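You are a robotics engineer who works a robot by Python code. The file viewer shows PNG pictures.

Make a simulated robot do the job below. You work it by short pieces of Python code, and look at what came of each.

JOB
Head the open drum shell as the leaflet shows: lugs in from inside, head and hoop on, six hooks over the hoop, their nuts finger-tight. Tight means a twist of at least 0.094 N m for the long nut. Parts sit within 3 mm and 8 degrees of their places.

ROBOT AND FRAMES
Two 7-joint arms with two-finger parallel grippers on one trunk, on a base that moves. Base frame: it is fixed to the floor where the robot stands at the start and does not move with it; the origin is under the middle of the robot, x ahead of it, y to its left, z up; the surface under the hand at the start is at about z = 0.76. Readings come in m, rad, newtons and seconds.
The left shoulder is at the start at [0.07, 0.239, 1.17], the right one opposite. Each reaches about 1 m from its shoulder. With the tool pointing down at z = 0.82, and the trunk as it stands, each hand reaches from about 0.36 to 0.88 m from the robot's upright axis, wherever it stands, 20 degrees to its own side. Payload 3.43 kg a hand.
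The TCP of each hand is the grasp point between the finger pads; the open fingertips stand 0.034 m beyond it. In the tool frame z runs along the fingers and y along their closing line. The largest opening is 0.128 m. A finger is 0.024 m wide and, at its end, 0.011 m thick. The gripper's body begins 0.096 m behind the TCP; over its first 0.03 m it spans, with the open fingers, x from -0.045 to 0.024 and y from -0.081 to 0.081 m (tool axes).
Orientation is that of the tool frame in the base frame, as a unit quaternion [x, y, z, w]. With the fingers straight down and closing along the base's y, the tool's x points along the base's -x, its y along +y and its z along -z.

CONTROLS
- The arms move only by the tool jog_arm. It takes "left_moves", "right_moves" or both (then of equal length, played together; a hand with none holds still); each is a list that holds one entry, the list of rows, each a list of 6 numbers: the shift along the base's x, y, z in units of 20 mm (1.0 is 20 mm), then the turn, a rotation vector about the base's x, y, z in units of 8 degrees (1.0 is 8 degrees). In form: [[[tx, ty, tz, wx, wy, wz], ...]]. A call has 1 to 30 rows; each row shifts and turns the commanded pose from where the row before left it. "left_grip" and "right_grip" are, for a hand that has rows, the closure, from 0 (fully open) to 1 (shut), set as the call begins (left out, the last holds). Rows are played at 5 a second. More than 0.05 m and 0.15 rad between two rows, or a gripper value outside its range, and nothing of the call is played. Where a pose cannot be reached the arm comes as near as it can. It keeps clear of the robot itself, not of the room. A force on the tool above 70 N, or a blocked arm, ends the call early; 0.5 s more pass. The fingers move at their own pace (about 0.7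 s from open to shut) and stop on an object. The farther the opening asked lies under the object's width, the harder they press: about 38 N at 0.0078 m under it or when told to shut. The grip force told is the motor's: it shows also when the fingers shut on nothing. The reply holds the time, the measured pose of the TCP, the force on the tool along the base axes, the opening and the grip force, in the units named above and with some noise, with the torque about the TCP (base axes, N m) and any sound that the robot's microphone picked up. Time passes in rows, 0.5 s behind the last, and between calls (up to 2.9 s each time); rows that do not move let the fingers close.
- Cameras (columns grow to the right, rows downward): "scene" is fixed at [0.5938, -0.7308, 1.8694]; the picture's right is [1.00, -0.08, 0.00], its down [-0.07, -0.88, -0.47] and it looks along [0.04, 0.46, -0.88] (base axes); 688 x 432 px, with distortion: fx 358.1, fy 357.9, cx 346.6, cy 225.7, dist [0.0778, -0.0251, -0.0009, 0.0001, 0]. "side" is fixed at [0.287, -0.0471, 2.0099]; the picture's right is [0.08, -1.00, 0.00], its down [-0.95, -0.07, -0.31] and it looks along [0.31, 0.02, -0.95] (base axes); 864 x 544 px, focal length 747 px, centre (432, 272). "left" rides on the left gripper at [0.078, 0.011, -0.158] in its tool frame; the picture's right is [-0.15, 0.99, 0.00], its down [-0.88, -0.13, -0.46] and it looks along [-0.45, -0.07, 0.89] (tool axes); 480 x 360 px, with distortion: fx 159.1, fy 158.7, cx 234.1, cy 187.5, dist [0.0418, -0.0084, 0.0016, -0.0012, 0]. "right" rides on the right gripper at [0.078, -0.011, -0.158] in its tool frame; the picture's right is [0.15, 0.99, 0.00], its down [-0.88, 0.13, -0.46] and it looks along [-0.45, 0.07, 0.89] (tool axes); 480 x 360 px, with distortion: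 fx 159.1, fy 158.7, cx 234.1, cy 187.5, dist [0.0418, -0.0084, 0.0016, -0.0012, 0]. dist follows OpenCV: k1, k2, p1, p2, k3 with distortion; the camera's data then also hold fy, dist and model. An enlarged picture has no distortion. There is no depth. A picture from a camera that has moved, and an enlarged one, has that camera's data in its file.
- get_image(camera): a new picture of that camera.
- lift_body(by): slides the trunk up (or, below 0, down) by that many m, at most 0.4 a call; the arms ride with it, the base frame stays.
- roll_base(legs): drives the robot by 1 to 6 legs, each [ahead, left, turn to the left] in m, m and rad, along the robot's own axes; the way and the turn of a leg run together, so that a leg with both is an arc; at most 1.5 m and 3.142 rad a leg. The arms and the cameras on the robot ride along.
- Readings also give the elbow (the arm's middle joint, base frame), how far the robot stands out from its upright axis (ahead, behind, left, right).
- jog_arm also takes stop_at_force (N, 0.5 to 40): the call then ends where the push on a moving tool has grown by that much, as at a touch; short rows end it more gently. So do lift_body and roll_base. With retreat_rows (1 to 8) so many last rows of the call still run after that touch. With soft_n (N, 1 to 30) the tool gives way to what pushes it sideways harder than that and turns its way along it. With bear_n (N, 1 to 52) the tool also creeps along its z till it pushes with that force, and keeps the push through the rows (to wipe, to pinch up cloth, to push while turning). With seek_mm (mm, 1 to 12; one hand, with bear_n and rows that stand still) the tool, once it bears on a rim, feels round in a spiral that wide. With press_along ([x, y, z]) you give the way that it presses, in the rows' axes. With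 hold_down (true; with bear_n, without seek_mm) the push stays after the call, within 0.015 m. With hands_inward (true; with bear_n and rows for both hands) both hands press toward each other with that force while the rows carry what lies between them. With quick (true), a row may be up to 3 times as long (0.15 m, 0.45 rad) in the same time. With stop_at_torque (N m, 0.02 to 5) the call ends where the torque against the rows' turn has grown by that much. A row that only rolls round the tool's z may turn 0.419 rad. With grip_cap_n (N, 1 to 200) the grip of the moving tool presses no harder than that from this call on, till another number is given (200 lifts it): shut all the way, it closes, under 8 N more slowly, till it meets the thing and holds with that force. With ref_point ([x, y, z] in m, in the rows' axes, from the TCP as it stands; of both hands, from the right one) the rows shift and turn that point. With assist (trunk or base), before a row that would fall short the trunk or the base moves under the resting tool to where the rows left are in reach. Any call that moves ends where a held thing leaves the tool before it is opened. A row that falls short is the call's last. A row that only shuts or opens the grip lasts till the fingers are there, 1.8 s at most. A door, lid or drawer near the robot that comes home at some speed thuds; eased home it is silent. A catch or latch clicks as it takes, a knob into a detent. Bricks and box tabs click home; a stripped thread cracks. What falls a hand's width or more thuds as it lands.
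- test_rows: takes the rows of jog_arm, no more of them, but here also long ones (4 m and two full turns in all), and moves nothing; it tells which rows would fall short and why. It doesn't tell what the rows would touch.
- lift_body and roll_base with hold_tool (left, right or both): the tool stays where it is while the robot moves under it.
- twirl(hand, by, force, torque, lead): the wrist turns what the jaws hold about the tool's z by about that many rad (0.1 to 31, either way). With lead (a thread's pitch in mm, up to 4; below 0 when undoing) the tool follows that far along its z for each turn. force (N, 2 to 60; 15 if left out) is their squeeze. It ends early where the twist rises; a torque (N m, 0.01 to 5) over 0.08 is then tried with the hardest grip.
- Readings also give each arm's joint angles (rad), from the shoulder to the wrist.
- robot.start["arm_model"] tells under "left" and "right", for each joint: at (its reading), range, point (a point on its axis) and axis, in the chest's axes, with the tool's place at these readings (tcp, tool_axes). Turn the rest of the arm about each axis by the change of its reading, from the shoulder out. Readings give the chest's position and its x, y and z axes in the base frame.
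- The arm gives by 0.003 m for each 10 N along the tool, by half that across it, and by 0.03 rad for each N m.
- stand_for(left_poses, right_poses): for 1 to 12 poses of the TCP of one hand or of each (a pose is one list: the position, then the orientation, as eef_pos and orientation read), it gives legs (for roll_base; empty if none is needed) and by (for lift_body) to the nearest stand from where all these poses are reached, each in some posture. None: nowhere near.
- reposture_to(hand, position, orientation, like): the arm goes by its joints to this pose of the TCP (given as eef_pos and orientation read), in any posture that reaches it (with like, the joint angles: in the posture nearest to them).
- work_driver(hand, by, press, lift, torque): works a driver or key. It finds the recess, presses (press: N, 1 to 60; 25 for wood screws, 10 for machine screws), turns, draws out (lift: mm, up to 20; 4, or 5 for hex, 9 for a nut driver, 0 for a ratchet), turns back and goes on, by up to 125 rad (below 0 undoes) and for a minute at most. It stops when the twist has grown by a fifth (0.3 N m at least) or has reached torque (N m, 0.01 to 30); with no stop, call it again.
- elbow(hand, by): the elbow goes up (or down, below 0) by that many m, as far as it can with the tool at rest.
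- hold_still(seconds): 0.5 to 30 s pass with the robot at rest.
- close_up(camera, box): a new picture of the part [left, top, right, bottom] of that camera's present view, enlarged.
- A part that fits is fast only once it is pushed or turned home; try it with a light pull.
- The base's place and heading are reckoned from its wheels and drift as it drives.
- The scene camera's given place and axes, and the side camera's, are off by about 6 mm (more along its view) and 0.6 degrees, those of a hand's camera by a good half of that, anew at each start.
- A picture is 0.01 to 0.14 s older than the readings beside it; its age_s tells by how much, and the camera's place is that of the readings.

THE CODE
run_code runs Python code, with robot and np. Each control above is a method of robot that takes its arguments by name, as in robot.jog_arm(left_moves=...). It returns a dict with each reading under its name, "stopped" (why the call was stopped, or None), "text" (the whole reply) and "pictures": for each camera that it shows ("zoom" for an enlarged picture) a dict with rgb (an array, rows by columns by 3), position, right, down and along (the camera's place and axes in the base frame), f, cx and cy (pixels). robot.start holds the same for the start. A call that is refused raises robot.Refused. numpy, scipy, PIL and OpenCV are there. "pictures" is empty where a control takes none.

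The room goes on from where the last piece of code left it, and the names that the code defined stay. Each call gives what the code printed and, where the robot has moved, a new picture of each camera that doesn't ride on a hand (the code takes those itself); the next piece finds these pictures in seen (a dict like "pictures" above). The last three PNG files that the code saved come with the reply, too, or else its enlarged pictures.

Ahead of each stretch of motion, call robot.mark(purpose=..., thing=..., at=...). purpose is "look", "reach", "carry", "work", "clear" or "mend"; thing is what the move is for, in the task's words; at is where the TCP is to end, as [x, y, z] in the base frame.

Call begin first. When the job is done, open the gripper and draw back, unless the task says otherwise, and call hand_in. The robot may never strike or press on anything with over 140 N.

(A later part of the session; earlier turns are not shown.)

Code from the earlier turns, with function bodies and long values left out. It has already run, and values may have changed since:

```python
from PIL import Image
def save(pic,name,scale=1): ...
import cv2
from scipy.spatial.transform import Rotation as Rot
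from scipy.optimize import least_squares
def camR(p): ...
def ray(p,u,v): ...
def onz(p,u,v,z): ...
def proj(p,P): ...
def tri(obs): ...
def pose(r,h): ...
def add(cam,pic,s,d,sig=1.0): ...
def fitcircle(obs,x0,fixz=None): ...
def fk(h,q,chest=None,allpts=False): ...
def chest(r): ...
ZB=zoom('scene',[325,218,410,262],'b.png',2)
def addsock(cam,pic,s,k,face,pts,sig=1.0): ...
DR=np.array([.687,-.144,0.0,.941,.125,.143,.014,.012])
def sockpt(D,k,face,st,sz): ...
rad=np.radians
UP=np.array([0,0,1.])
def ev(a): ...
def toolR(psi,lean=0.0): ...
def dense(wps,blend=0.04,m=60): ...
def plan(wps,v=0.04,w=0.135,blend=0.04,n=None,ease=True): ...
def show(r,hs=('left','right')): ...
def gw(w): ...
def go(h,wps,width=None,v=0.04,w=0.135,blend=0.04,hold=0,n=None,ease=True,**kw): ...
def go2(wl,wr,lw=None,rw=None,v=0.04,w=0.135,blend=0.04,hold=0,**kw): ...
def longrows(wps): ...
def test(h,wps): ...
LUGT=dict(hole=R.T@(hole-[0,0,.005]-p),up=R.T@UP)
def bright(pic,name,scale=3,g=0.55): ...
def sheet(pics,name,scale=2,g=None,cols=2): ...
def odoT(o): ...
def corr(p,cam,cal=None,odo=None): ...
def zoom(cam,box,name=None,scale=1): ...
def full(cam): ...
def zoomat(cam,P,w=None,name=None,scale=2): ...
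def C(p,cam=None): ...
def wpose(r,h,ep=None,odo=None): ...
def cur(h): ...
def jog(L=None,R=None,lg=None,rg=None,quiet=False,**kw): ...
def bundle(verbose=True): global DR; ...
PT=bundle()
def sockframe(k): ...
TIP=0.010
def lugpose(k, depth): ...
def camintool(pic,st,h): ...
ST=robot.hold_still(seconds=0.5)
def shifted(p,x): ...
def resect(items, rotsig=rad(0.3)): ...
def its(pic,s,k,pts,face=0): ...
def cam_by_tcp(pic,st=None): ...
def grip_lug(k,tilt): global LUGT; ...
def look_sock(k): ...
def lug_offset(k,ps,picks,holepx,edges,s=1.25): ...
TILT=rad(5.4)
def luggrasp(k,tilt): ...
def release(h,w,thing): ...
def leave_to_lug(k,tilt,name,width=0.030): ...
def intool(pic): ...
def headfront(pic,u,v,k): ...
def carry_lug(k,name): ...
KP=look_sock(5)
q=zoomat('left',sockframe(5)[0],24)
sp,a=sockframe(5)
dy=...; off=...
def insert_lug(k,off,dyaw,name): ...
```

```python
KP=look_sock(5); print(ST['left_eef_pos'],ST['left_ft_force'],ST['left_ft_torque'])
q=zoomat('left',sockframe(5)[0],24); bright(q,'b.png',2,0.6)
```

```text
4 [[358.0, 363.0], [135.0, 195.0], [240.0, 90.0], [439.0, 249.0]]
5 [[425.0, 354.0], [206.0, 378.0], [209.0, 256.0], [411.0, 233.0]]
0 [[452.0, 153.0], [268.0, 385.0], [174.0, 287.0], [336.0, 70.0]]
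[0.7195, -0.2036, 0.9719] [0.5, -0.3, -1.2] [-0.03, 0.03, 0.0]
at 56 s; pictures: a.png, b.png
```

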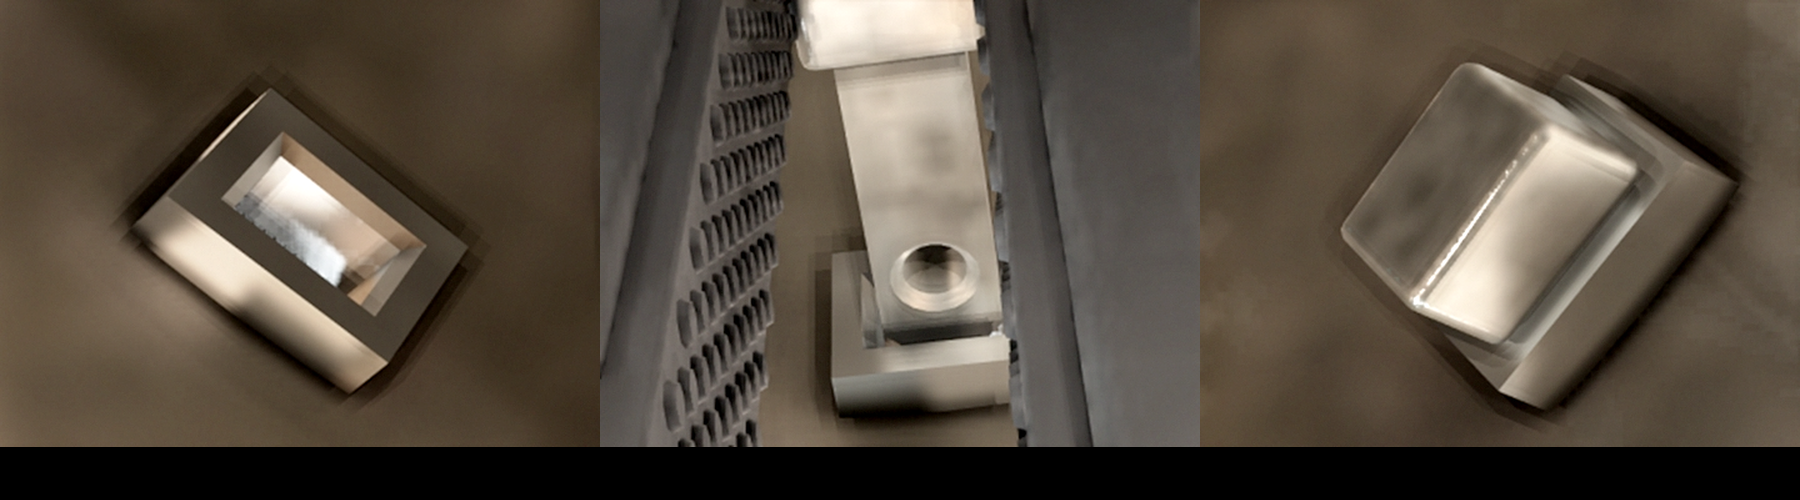

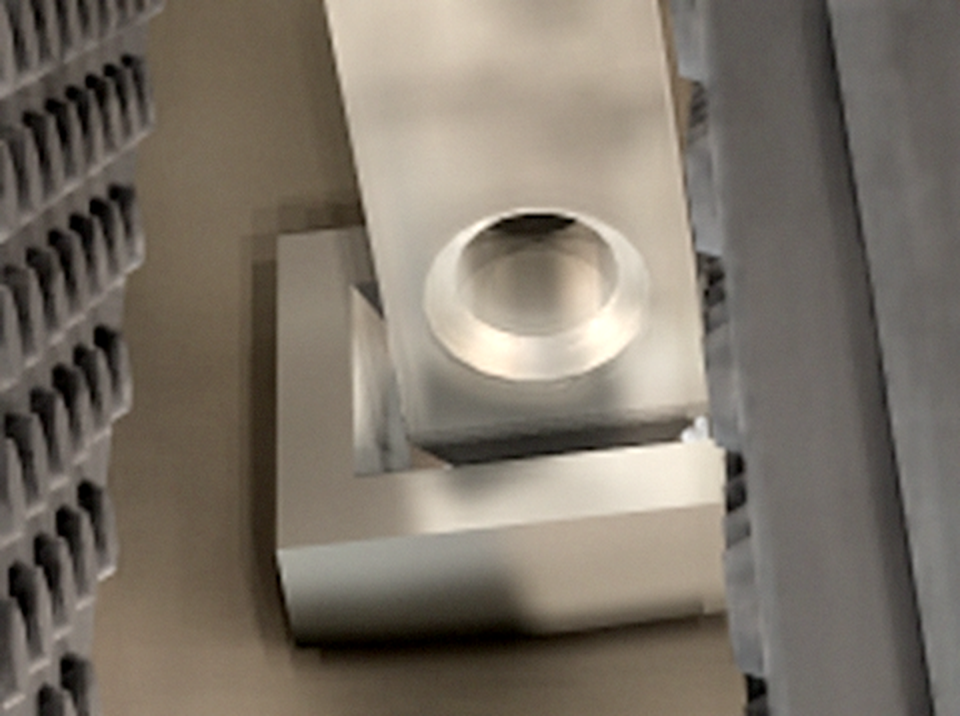

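```python
off,dy=lug_offset(5,KP,[{(1,1):(388,363),(-1,1):(167,197),(-1,-1):(269,88),(1,-1):(468,246)},{(-1,1):(232,377),(-1,-1):(232,253)},{(1,1):(486,160),(-1,1):(299,391),(1,-1):(367,74)}],(334,276),[((234,70),(281,328)),((368,53),(402,318))])
def gray(p): return cv2.cvtColor(np.asarray(p['rgb']).astype(np.uint8),cv2.COLOR_RGB2GRAY).astype(np.float32)
def match(ref,new,u,v,r=25,s=25):
    a=gray(ref);b=gray(new); u=int(u);v=int(v); T=a[v-r:v+r,u-r:u+r]; y0=max(v-r-s,0);x0=max(u-r-s,0); S=b[y0:v+r+s,x0:u+r+s]
    m=cv2.matchTemplate(S,T,cv2.TM_CCOEFF_NORMED); j,i=np.unravel_index(m.argmax(),m.shape)
    def sub(l,c,r_): return 0.5*(l-r_)/(l-2*c+r_)
    dx=sub(*m[j,i-1:i+2]) if 0<i<m.shape[1]-1 else 0; dy=sub(*m[j-1:j+2,i]) if 0<j<m.shape[0]-1 else 0
    return x0+i+dx-(u-r),y0+j+dy-(v-r),m.max()
DR0=np.array([0.6852,-0.1439,0.00945]); ZB['cam']='scene'
def drumtrack(verbose=True):
    new=zoom('scene',[325,218,410,262]); c=C(ZB); A=[];B=[]
    for u,v,z in((245/2,365/2,.941),(1025/2,315/2,.941),(640/2,640/2,.875),(1280/2,225/2,.875)):
        du,dv,sc=match(ZB,new,u,v,22,40)
        if verbose: print(np.round([du,dv,sc],2),end=' ')
        if sc>.7: A.append(onz(c,u,v,z)[:2]);B.append(onz(c,u+du,v+dv,z)[:2])
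    A=np.array(A)-DR0[:2];B=np.array(B)-DR0[:2]
    s=least_squares(lambda x:(A@np.array([[np.cos(x[2]),np.sin(x[2])],[-np.sin(x[2]),np.cos(x[2])]])+x[:2]-B).ravel(),np.zeros(3))
    print('drum moved mm',s.x[:2]*1000,'deg',np.degrees(s.x[2]),'res',np.abs(s.fun).max()*1000); return DR0+s.x
print(drumtrack())
```

```text
resect [-3.4613  0.1859 -0.7487] [-0.4083 -0.1404  0.1135] 0.5916637475577291
hole rel socket (rad,tan,z) mm [-8.8062  0.4647  0.4886] yaw 0.18146586603978362 pitch 0.29354024465187695 width 0.013966801245913627
[ 1.14 -0.82  0.98] [ 1.65 -0.18  0.99] [ 1.21 -0.15  0.97] [1.91 0.35 0.97] drum moved mm [0.8214 0.118 ] deg -0.1355990516156256 res 0.1105930195276078
[ 0.686  -0.1438  0.0071]
at 56 s; pictures: 163_zoom.png
```

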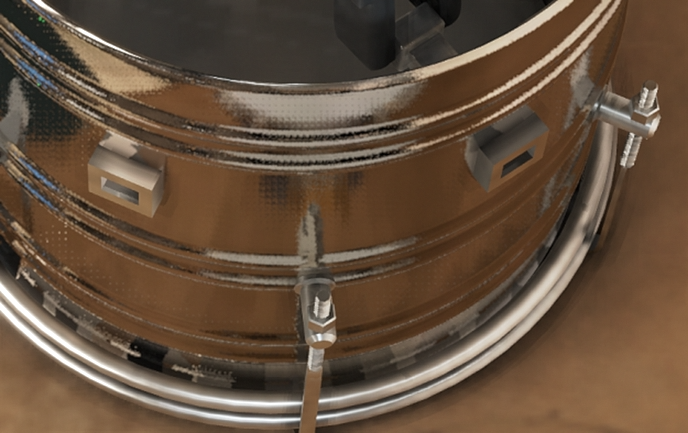

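```python
DR[:3]=drumtrack(False)
p,R=cur('left'); sp,a=sockframe(5); e=ev(a); t=np.cross(UP,e); p1=p.copy()
st=[.001,.001,.0015,.002,.003]+[.0048]*6+[.002]+[.0012]*5
rows=np.r_[[np.r_[(-UP*.0014-t*.0003-e*.0004)/.02,0,0,0]],np.zeros((1,6)),[np.r_[e*x/.02,0,0,0] for x in st]]
jog(L=rows,stop_at_force=6)
d=cur('left')[0]-p1; print('went',d@e,'of',0.032-off[0],d@t,d[2])
h=zoom('left',[205,160,265,205]); bright(h,'a.png',1.2,0.7)
```

```text
drum moved mm [0.8214 0.1177] deg -0.13552637274044108 res 0.10937730156439229
left [ 0.7393 -0.2374  0.9715] F [-0.5, 1.2, 2.4] T [-0.07, -0.04, 0.02] w 0.0187 37.4 q [ 1.61  0.14 -1.52  1.37  1.57 -1.49  0.21]
t 60.4 stop stopped in row 17 (left hand): the force on the tool changed by as much as was asked; the commanded pose now lies on the row's line, as far along as the tool got ["left joints allow a turn about the tool's z of: [3.142, -2.793]", "stopped in row 17 (left hand): the force on the tool changed by as much as was asked; the commanded pose now lies on the row's line, as far along as the tool got"]
went 0.03917243428110969 of 0.04080622059412642 -1.9811414282469292e-05 -0.00039999999999995595
at 60 s; pictures: scene, side, a.png
```

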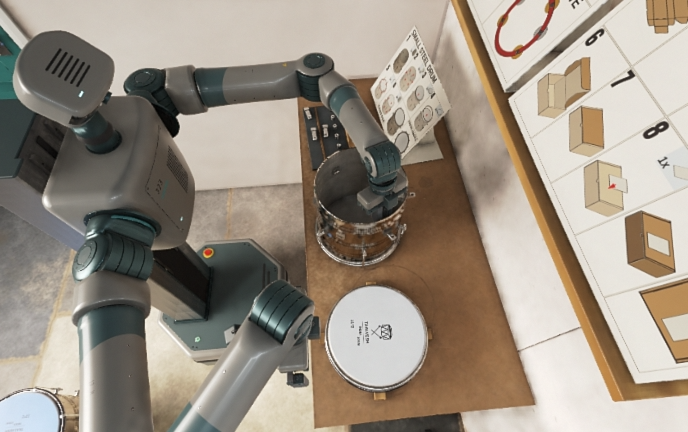

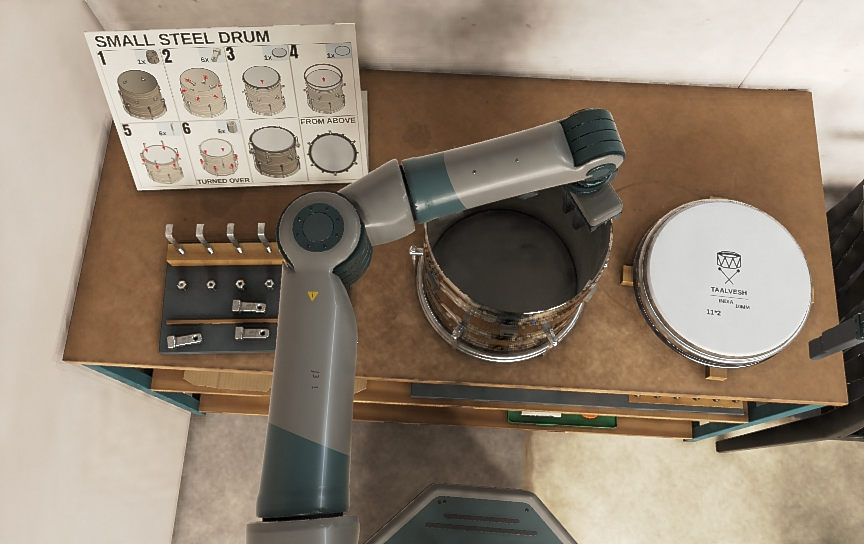

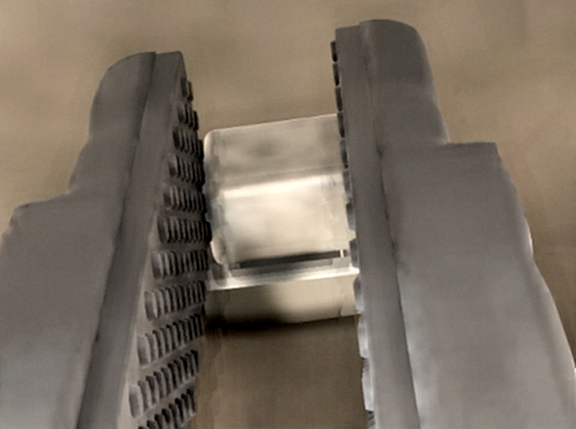

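```python
def holept(k,r=0.1583): return np.array([DR[0],DR[1],DR[3]+.005])+ev(DR[2]+k*np.pi/3)*r
def mark_pts(pic,P,name=None,scale=1.5,g=None):
    a=np.asarray(pic['rgb']).astype(np.uint8)
    if g: a=((a/255.)**g*255).astype(np.uint8)
    im=cv2.resize(a,None,fx=scale,fy=scale,interpolation=cv2.INTER_CUBIC)
    for u,v in proj(C(pic),P)*scale:
        if abs(u)<5000 and abs(v)<5000: cv2.circle(im,(int((u-.5)*16),int((v-.5)*16)),24,(255,0,0),-1,cv2.LINE_AA,4)
    if name: Image.fromarray(im).save(name)
    return im
def circ(c,r,n=12,nrm=UP): return np.array([c+r*ev(a) for a in np.linspace(0,2*np.pi,n,endpoint=False)])
DR[:3]=drumtrack(False)
q=zoomat('scene',holept(5),30); mark_pts(q,circ(holept(5),.005),'a.png',1.2)
```

```text
drum moved mm [0.82   0.0881] deg -0.14575895524791602 res 0.09550566212263023
at 60 s; pictures: a.png
```

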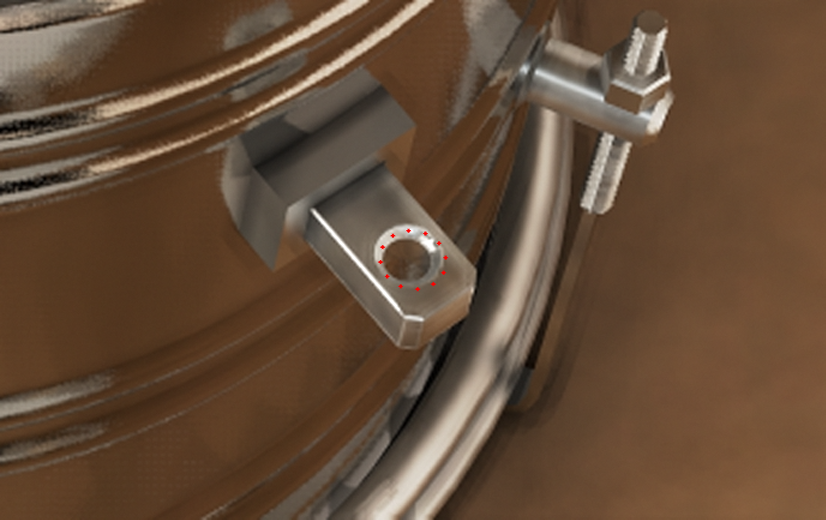

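```python
def nudge(k,d=.001):
    e=ev(sockframe(k)[1]); jog(L=[np.r_[e*d/.02,0,0,0]],quiet=True); print('nudge F',ST['left_ft_force'])
nudge(5,.0012)
release('left',.030,'third lug')
Hh=leave_to_lug('B',TILT,'fourth lug')
```

```text
nudge F [0.0, 2.5, 3.8]
err [-0.0033  0.0001  0.0006] [-0.1249  0.1329 -0.069 ] None [1.204, 1.518, -1.527, 1.84, 1.504, -1.239, -0.942]
[[383.4123 390.9307]
 [355.9676 248.9037]]
at 69 s; pictures: scene, side, a.png
```

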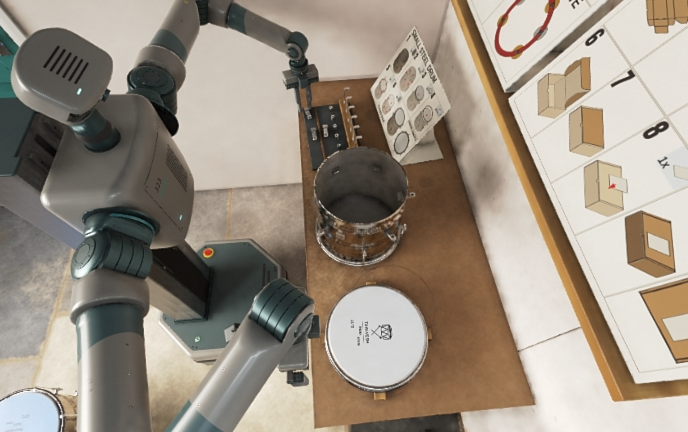

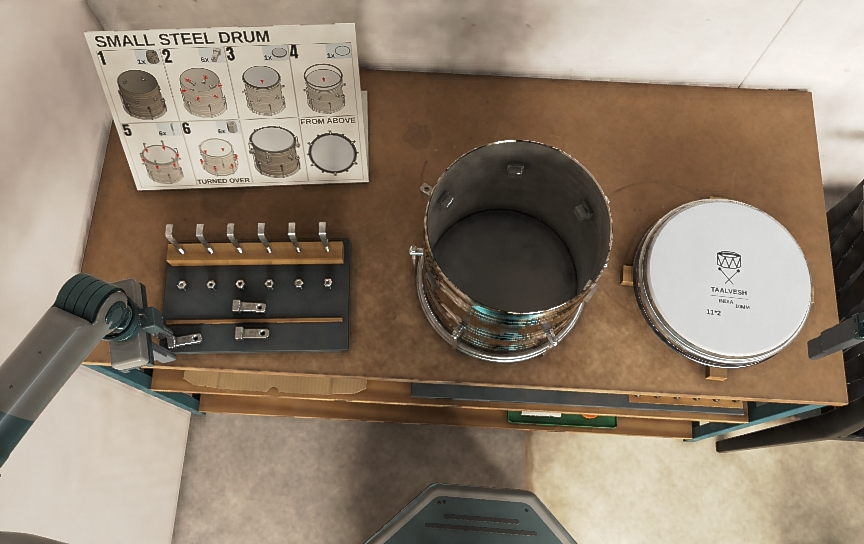

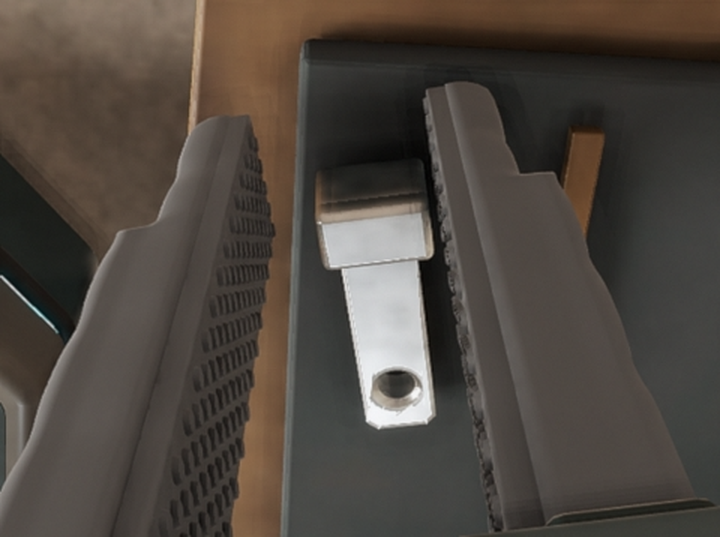

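```python
hf=headfront(Hh,380/1.5,264/1.5,'B'); print(hf)
p,R=cur('left'); go('left',[(p+R@[0,hf[1]*.8,0],R)],quiet=True); print(R.T@(cur('left')[0]-p))
grip_lug('B',TILT)
def carry_lug(k,name):
    p,R=cur('left'); tp,tR=lugpose(k,-0.003); s,a=sockframe(k)
    tp=tp+[0,0,.001]
    robot.mark(purpose='carry',thing=name,at=tp.tolist())
    top=tp-ev(a)*.016; top[2]=1.105
    m=np.array([p[0]+.04,.10,1.09])
    rv=Rot.from_matrix(tR@R.T).as_rotvec(); Rm=Rot.from_rotvec(rv*.55).as_matrix()@R
    wps=[(p+[0,0,.06],R,.03),(m,Rm,.08),(top,tR,.04),(tp-ev(a)*.016,tR,.008)]
    t=test('left',wps+[(tp+ev(a)*.05,tR)]); print(t)
    if 'every row' not in t: return None
    rows=np.r_[plan([cur('left')]+wps),[np.r_[ev(a)*x/.02,0,0,0] for x in(.007,.005,.003,0)]]
    jog(L=rows)
    p,R=cur('left'); print('err',p-tp,np.degrees(Rot.from_matrix(R@tR.T).as_rotvec()))
    return look_sock(k)
DR[:3]=drumtrack(False)
KP=carry_lug(4,'fourth lug')
```

```text
[-0.0152  0.0041  0.0221]
[0.0008 0.0032 0.0001]
left [0.519  0.4132 0.8124] F [0.4, -0.2, -1.0] T [-0.01, 0.0, 0.0] w 0.019 38.1 q [ 1.2   1.52 -1.52  1.83  1.5  -1.23 -0.95]
t 70.7 stop None ["left joints allow a turn about the tool's z of: [1.92, -3.84]"]
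cam(tcp)-cam [-2.4478 -0.2976  1.4546]
{'hole': array([-0.0472,  0.    ,  0.0366]), 'up': array([-0.1426,  0.0014, -0.9898]), 'ax': array([-1.,  0.,  0.]), 'n': array([ 0.0287,  0.5745, -0.818 ]), 'd': np.float64(-0.16922895869038337)}
drum moved mm [0.8243 0.0867] deg -0.14856772353101305 res 0.09815194935637594
every row is in reach
left [ 0.6573 -0.1977  0.9696] F [-0.3, 0.3, -0.1] T [0.0, -0.03, 0.01] w 0.019 38.0 q [ 1.56  0.27 -1.45  1.64  1.65 -1.58 -0.71]
t 77.2 stop None ["left joints allow a turn about the tool's z of: [2.269, -4.363]"]
err [ 0.0023  0.0002 -0.0019] [ 0.2914 -0.1619 -0.1101]
3 [[360.0, 360.0], [141.0, 205.0], [237.0, 92.0], [434.0, 241.0]]
4 [[426.0, 350.0], [211.0, 377.0], [210.0, 251.0], [409.0, 226.0]]
5 [[449.0, 159.0], [271.0, 384.0], [177.0, 280.0], [333.0, 69.0]]
at 77 s; pictures: scene, side, a.png
```

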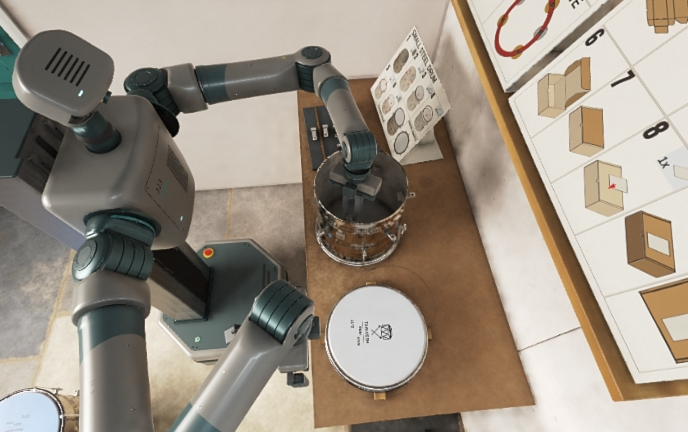

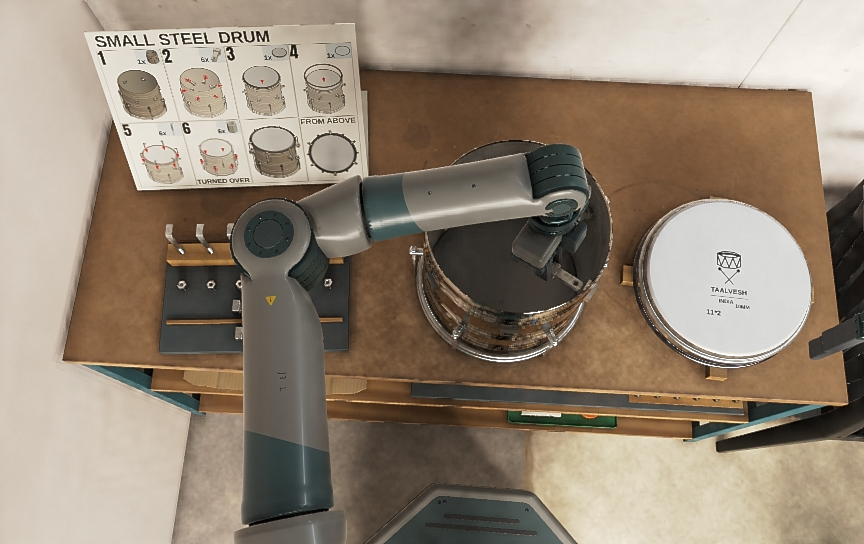

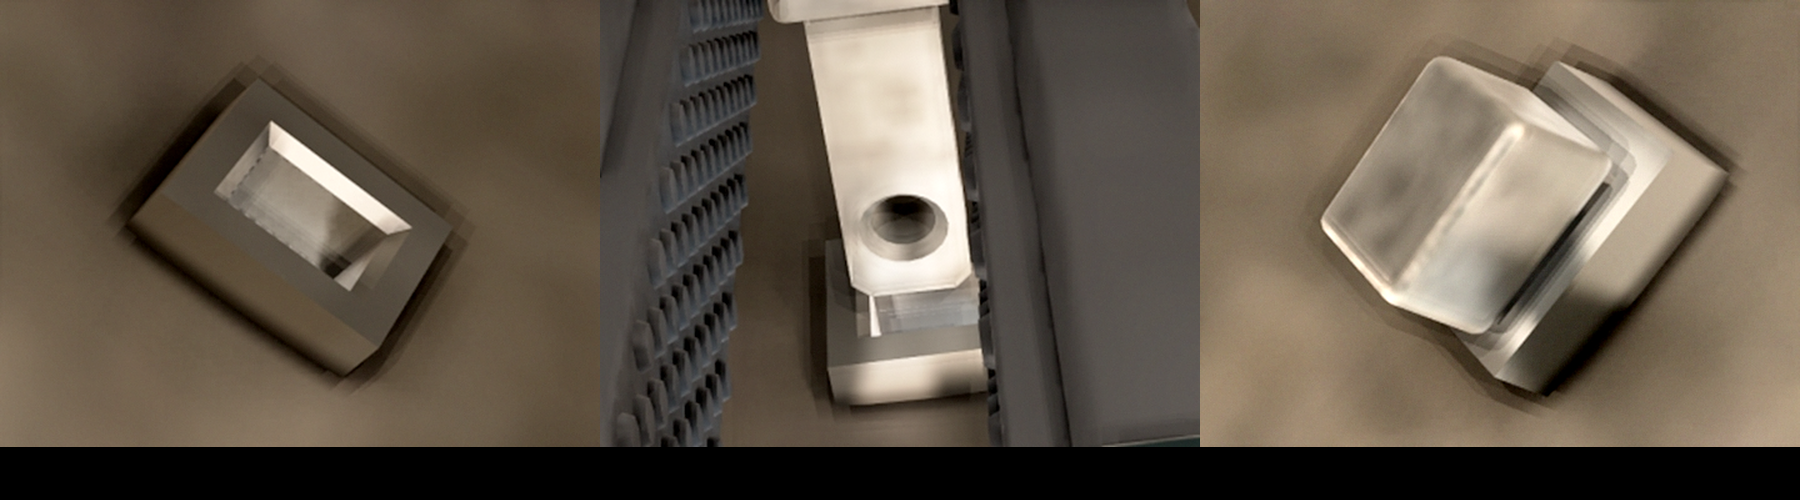

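```python
def insert_lug(k,off,dyaw,name):
    p,R=cur('left'); sp,a=sockframe(k); e=ev(a); t=np.cross(UP,e)
    Rn=Rot.from_rotvec([0,0,-dyaw]).as_matrix()@R
    p1=p-t*off[1]-UP*off[2]+(R-Rn)@LUGT['hole']
    tot=0.032-off[0]; gap=max(-off[0]-TIP,0)
    robot.mark(purpose='work',thing=name,at=(p1+e*tot).tolist())
    m=int(np.ceil((gap+.003)/.0015)); st=[.0015]*m+[.003]
    rem=tot-.003-sum(st); m=int(np.ceil(rem/.005)); st+=[rem/m]*m+[.002]+[.0012]*5
    rows=np.r_[plan([(p,R),(p1,Rn)],n=1),[np.r_[e*x/.02,0,0,0] for x in st]]
    jog(L=rows,stop_at_force=6,quiet=True)
    d=cur('left')[0]-p1; print('went',d@e,'of',tot,'side',d@t,d[2],ST['left_ft_force'],ST['stopped'])
    h=zoom('left',[205,165,265,210]); bright(h,'a.png',1.2,0.7)
    return d@e-tot
off,dy=lug_offset(4,KP,[{(1,1):(378,346),(-1,1):(159,191),(-1,-1):(257,77),(1,-1):(452,226)},{(-1,1):(228,368),(-1,-1):(226,241)},{(1,1):(475,153),(-1,1):(297,378),(1,-1):(358,61)}],(304,227),[((205,24),(251,280)),((339,8),(371,272))])
off[2]+=0.0004
if np.abs(off[1:]).max()<.005 and abs(dy)<rad(5): short=insert_lug(4,off,dy,'fourth lug')
ims=[mark_pts(zoomat('scene',holept(k),24),circ(holept(k),.005),scale=.8) for k in(4,5)]; sheet(ims,'b.png',1)
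```

```text
resect [-2.0163  0.9092 -0.0543] [-0.0622  0.2058  0.1915] 0.83906170525062
hole rel socket (rad,tan,z) mm [-14.7134  -1.3788  -0.0174] yaw -1.077350248259231 pitch -0.10369276623700324 width 0.013860495760737208
went 0.00625754248258041 of 0.046713380973346035 side 0.0005113478297470996 0.0003826325719024082 [-0.3, -1.1, -0.2] stopped in row 9 (left hand): the force on the tool changed by as much as was asked; the commanded pose now lies on the row's line, as far along as the tool got
at 79 s; pictures: scene, side, a.png, b.png
```

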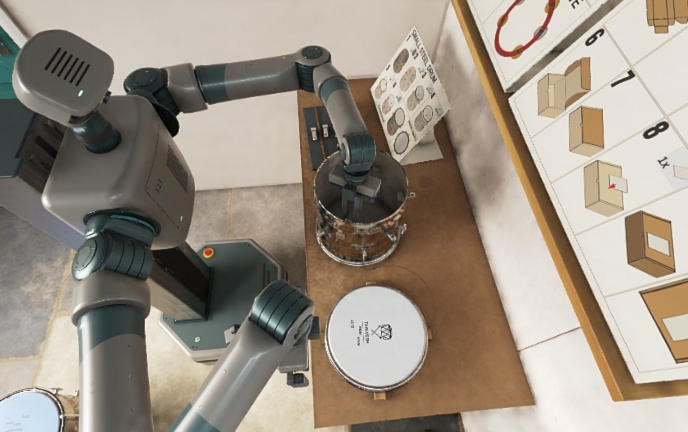

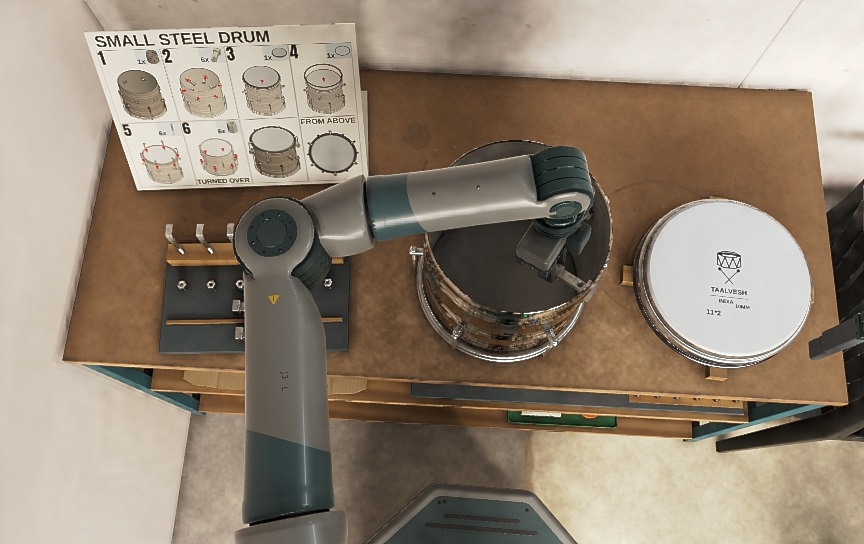

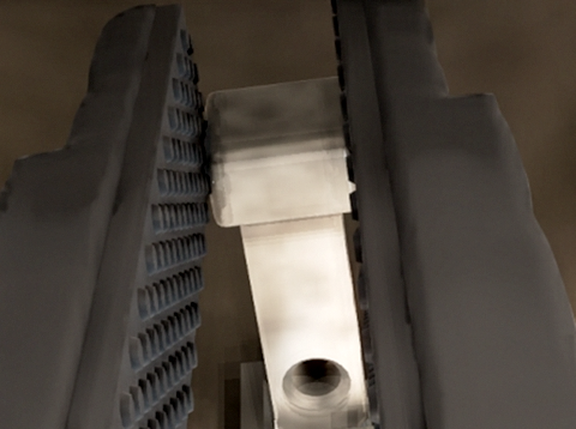

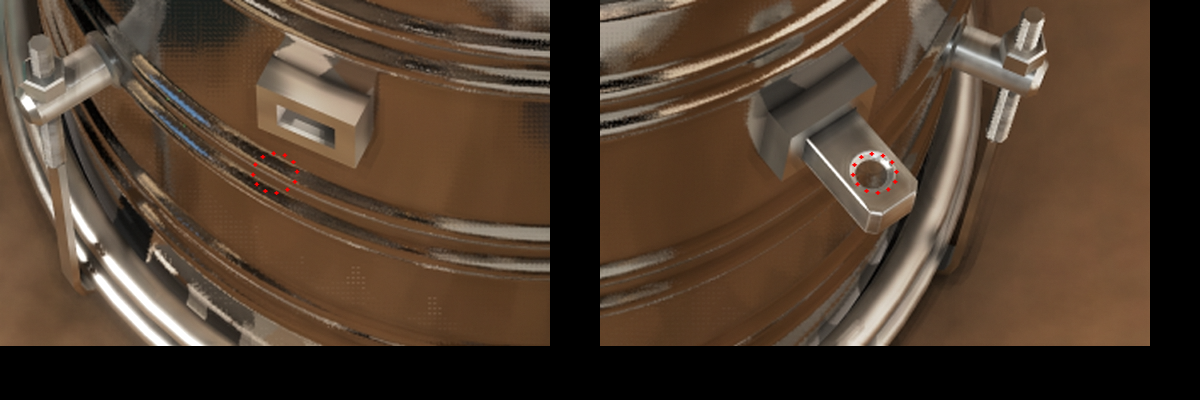

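```python
KP=look_sock(4); print(ST['left_eef_pos'],ST['left_ft_force'],ST['left_ft_torque']); drumtrack()
```

```text
3 [[358.0, 363.0], [136.0, 198.0], [238.0, 90.0], [437.0, 247.0]]
4 [[425.0, 352.0], [208.0, 377.0], [209.0, 254.0], [410.0, 230.0]]
5 [[451.0, 155.0], [269.0, 383.0], [175.0, 283.0], [335.0, 68.0]]
[0.655, -0.2036, 0.9696] [-0.3, -1.1, -0.2] [-0.08, 0.06, 0.0]
[ 1.12 -0.8   0.98] [ 9.24 -6.76  0.5 ] [ 1.21 -0.11  0.97] [1.92 0.39 0.97] drum moved mm [0.8217 0.0817] deg -0.147740034930472 res 0.09195167914893831
at 79 s; pictures: a.png
```

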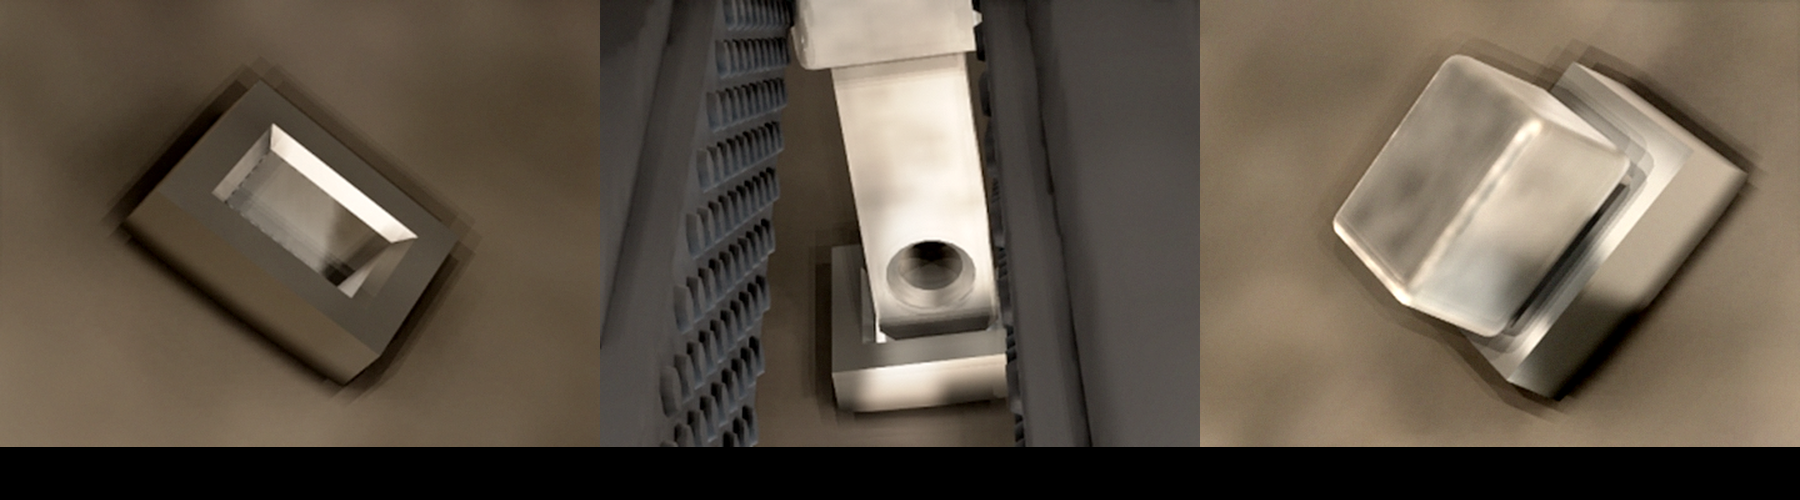

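```python
off,dy=lug_offset(4,KP,[{(1,1):(380,357),(-1,1):(158,192),(-1,-1):(259,79),(1,-1):(459,239)},{(-1,1):(233,373),(-1,-1):(232,248)},{(1,1):(492,152),(-1,1):(308,379),(1,-1):(374,61)}],(331,273),[((231,69),(278,326)),((365,53),(398,318))])
def lower_and_push(k,off,dz):
    p,R=cur('left'); sp,a=sockframe(k); e=ev(a); t=np.cross(UP,e); p1=p.copy()
    st=[.001,.001,.0015,.002,.003]+[.0048]*6+[.002]+[.0012]*6
    rows=np.r_[[np.r_[(UP*dz-t*off[1]*.7-e*.0004)/.02,0,0,0]],np.zeros((1,6)),[np.r_[e*x/.02,0,0,0] for x in st]]
    jog(L=rows,stop_at_force=6,quiet=True)
    d=cur('left')[0]-p1; print('went',d@e,'of',0.032-off[0],d@t,d[2],ST['left_ft_force'],ST['stopped'])
    h=zoom('left',[205,165,265,210]); bright(h,'a.png',1.2,0.7)
if off[2]>-0.0002: lower_and_push(4,off,-0.0013)
q=zoomat('scene',holept(4),24); mark_pts(q,circ(holept(4),.005),'b.png',.8)
```

```text
resect [-2.6372  1.7863 -1.3495] [-0.247   0.1929  0.1274] 0.8966811041152789
hole rel socket (rad,tan,z) mm [-8.5651  0.0412  0.3894] yaw 0.020520125586374147 pitch 0.054413371482766926 width 0.013889791007187704
went 0.03925610789581064 of 0.04056511464779686 -0.00045606235590913867 0.0004999999999999449 [0.5, 0.5, 2.8] stopped in row 18 (left hand): the force on the tool changed by as much as was asked; the commanded pose now lies on the row's line, as far along as the tool got
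at 84 s; pictures: scene, side, a.png, b.png
```

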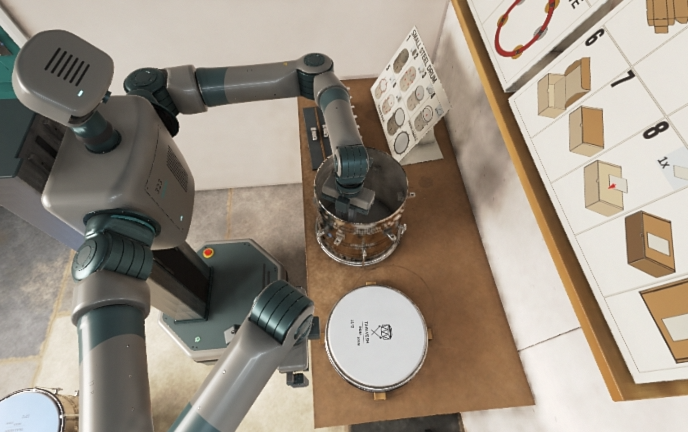

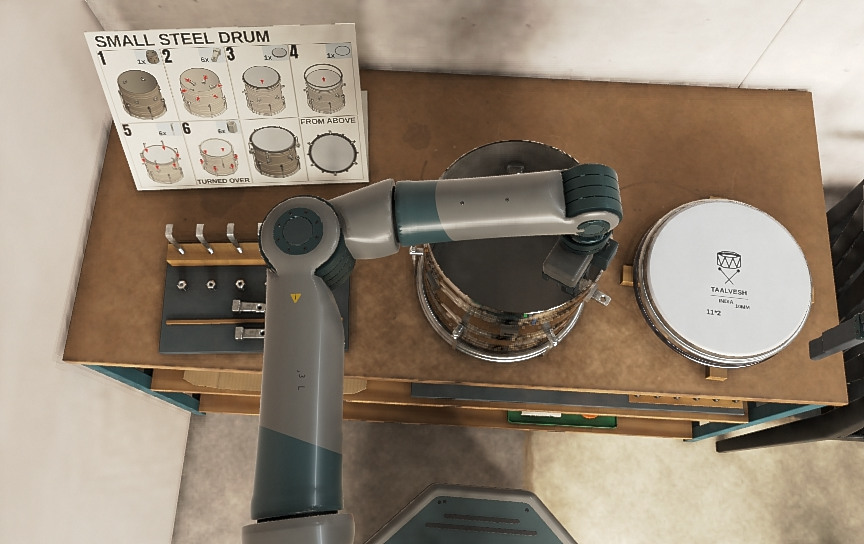

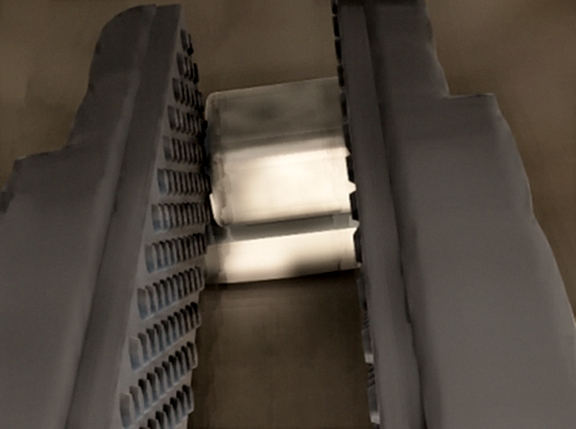

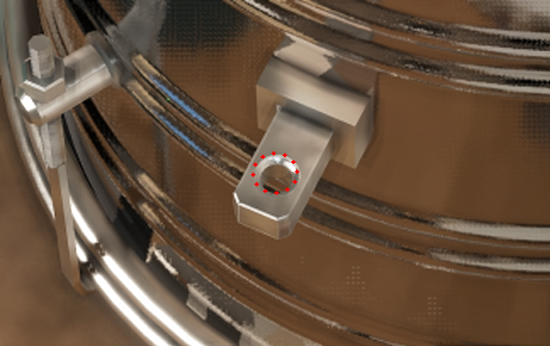

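```python
def leave_to_lug(k,tilt,name,width=0.030):
    p,R=cur('left'); gp,gR=luggrasp(k,tilt)
    inw=np.array([DR[0],DR[1],0])-[p[0],p[1],0]; inw/=np.linalg.norm(inw)
    robot.mark(purpose='reach',thing=name,at=gp.tolist())
    mid=np.array([gp[0]+.03,.10,1.08])
    top=p+inw*.035; top[2]=1.095
    rv=Rot.from_matrix(gR@R.T).as_rotvec(); Rm=Rot.from_rotvec(rv*.55).as_matrix()@R
    wps=[(p+inw*.015+[0,0,.02],R,.015),(top,R,.04),(mid,Rm,.08),(gp+[0,0,.07],gR,.04),(gp+[0,0,.024],gR)]
    go('left',wps,width=width,quiet=True)
    err=cur('left')[0]-gp-[0,0,.024]; print('hover err',err)
    jog(L=[np.r_[(np.array([0,0,-.006])-err*[.25,.25,.1]*.6)/.02,0,0,0]]*4,stop_at_force=5,quiet=True)
    p,R=cur('left'); print('err',p-gp,np.degrees(Rot.from_matrix(R@gR.T).as_rotvec()),ST['stopped'],ST['left_joint angles'])
    h=zoom('left',[185,150,285,225],'a.png',1.5); print(proj(C(h),[PT[k],PT[k+'h']])*1.5)
    return h
release('left',.030,'fourth lug')
Hh=leave_to_lug('D',TILT,'fifth lug')
```

```text
hover err [ 0.001  -0.0026 -0.0011]
err [-0.0007 -0.0002  0.0016] [-0.3275  0.1183 -0.2307] None [1.229, 1.363, -1.527, 1.986, 1.422, -1.302, -0.831]
[[382.9146 389.732 ]
 [355.0248 242.7   ]]
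at 91 s; pictures: scene, side, a.png
```

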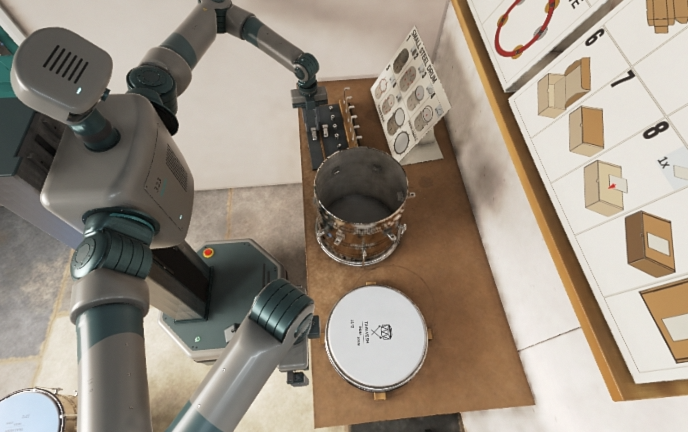

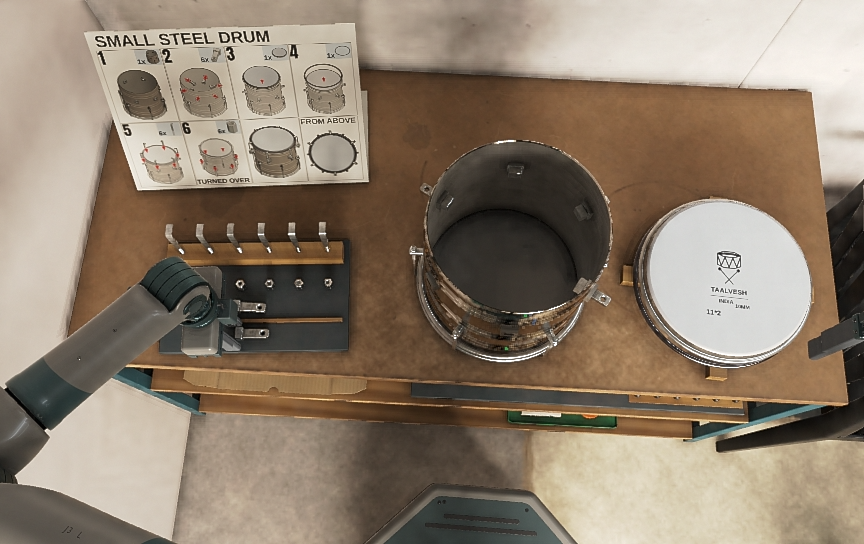

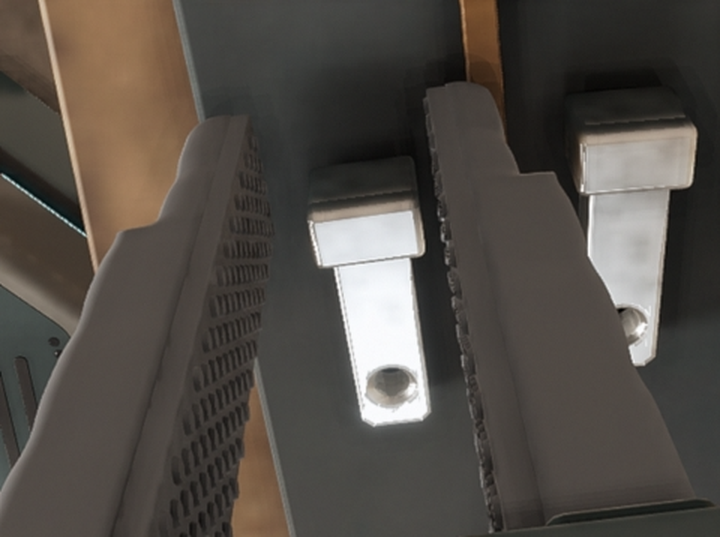

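```python
print(headfront(Hh,371/1.5,262/1.5,'D'))
grip_lug('D',TILT)
DR[:3]=drumtrack(False)
KP=carry_lug(3,'fifth lug')
```

```text
[-0.0157  0.0024  0.0245]
left [0.5448 0.3019 0.8122] F [-0.4, -0.2, 0.4] T [-0.01, -0.01, 0.03] w 0.0191 38.6 q [ 1.23  1.37 -1.52  1.99  1.42 -1.3  -0.83]
t 91.7 stop None ["left joints allow a turn about the tool's z of: [2.094, -3.84]"]
cam(tcp)-cam [-2.1965 -1.1026  0.4389]
{'hole': array([-0.0454,  0.    ,  0.0367]), 'up': array([-0.1422,  0.0063, -0.9898]), 'ax': array([-1.,  0.,  0.]), 'n': array([ 0.0286,  0.5734, -0.8188]), 'd': np.float64(-0.17011748959265155)}
drum moved mm [ 1.0584 -0.4466] deg 0.15450539664073548 res 1.556389702466146
every row is in reach
left [ 0.6256 -0.1457  0.9723] F [-0.6, 0.7, -0.6] T [-0.01, -0.01, 0.02] w 0.0191 37.7 q [ 1.64  0.34 -1.56  1.73  1.77 -1.61 -1.73]
t 97.4 stop None ["left joints allow a turn about the tool's z of: [1.222, -5.236]"]
err [ 0.0032 -0.0001  0.0005] [ 0.5402 -0.0236  0.1742]
2 [[360.0, 359.0], [144.0, 203.0], [239.0, 92.0], [432.0, 242.0]]
3 [[423.0, 349.0], [210.0, 375.0], [209.0, 252.0], [407.0, 228.0]]
4 [[448.0, 159.0], [270.0, 382.0], [178.0, 280.0], [335.0, 71.0]]
at 97 s; pictures: scene, side, a.png
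```

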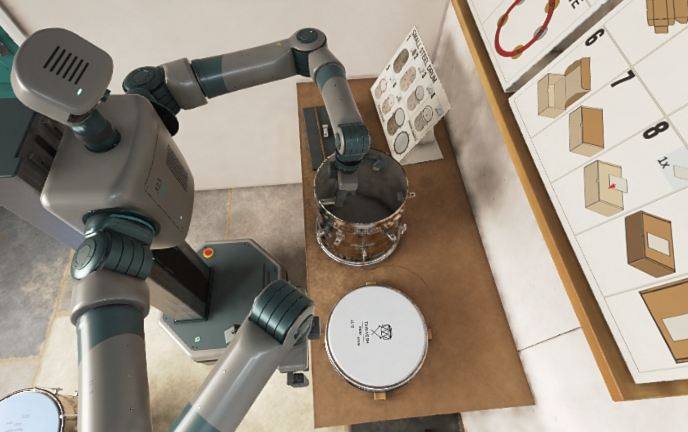

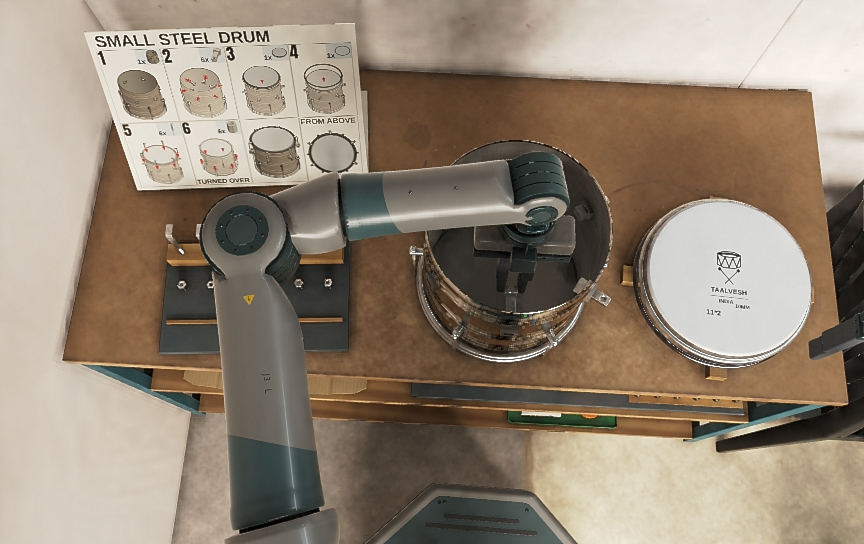

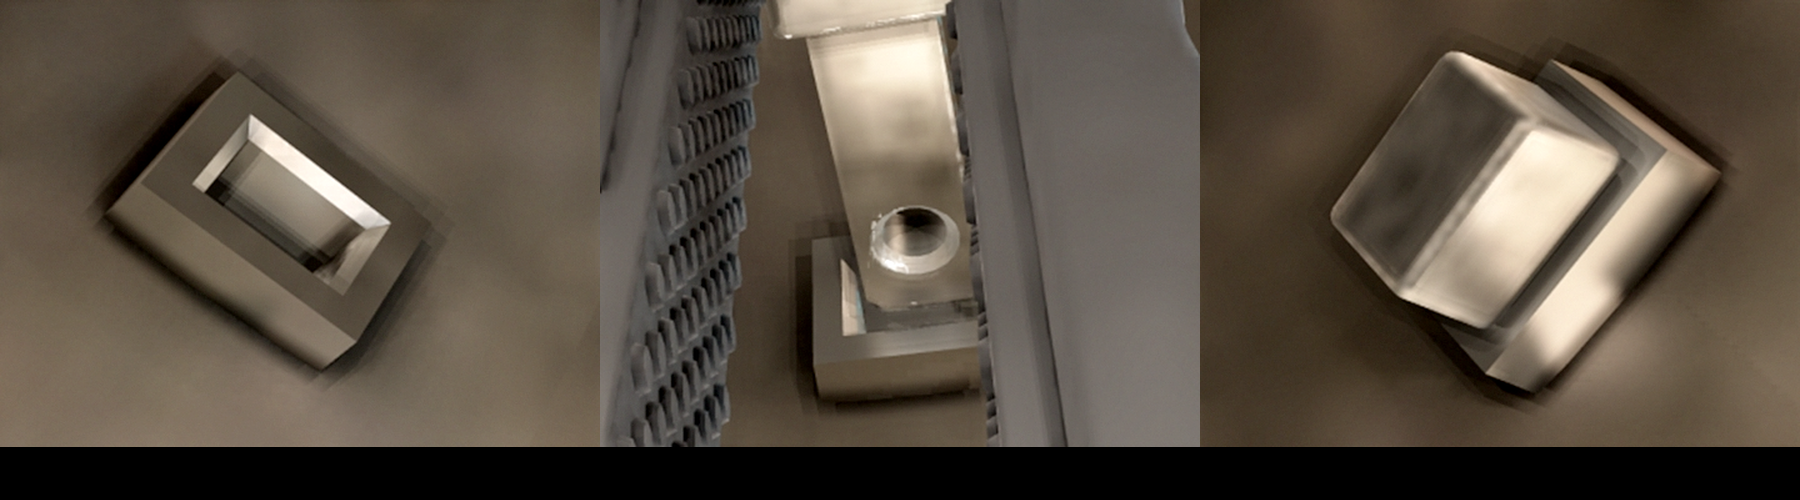

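```python
off,dy=lug_offset(3,KP,[{(1,1):(358,340),(-1,1):(142,184),(-1,-1):(236,71),(1,-1):(431,222)},{(-1,1):(214,365),(-1,-1):(212,240)},{(1,1):(467,149),(-1,1):(285,373),(1,-1):(352,59)}],(315,240),[((206,39),(262,296)),((340,21),(362,160))])
off[2]+=0.0011
if np.abs(off[1:]).max()<.005 and abs(dy)<rad(5): short=insert_lug(3,off,dy,'fifth lug')
```

```text
resect [-1.1527  0.9855 -0.8701] [0.1547 0.2216 0.2934] 0.7230396537369428
hole rel socket (rad,tan,z) mm [-13.4825   1.2233   1.6826] yaw 1.257745812038298 pitch 0.2612161824365203 width 0.013983600600618123
went 0.003564993940321981 of 0.045482480905291736 side -0.002020505729975306 8.255287477643147e-05 [2.3, 0.3, -0.9] stopped in row 6 (left hand): the force on the tool changed by as much as was asked; the commanded pose now lies on the row's line, as far along as the tool got
at 99 s; pictures: scene, side, a.png
```

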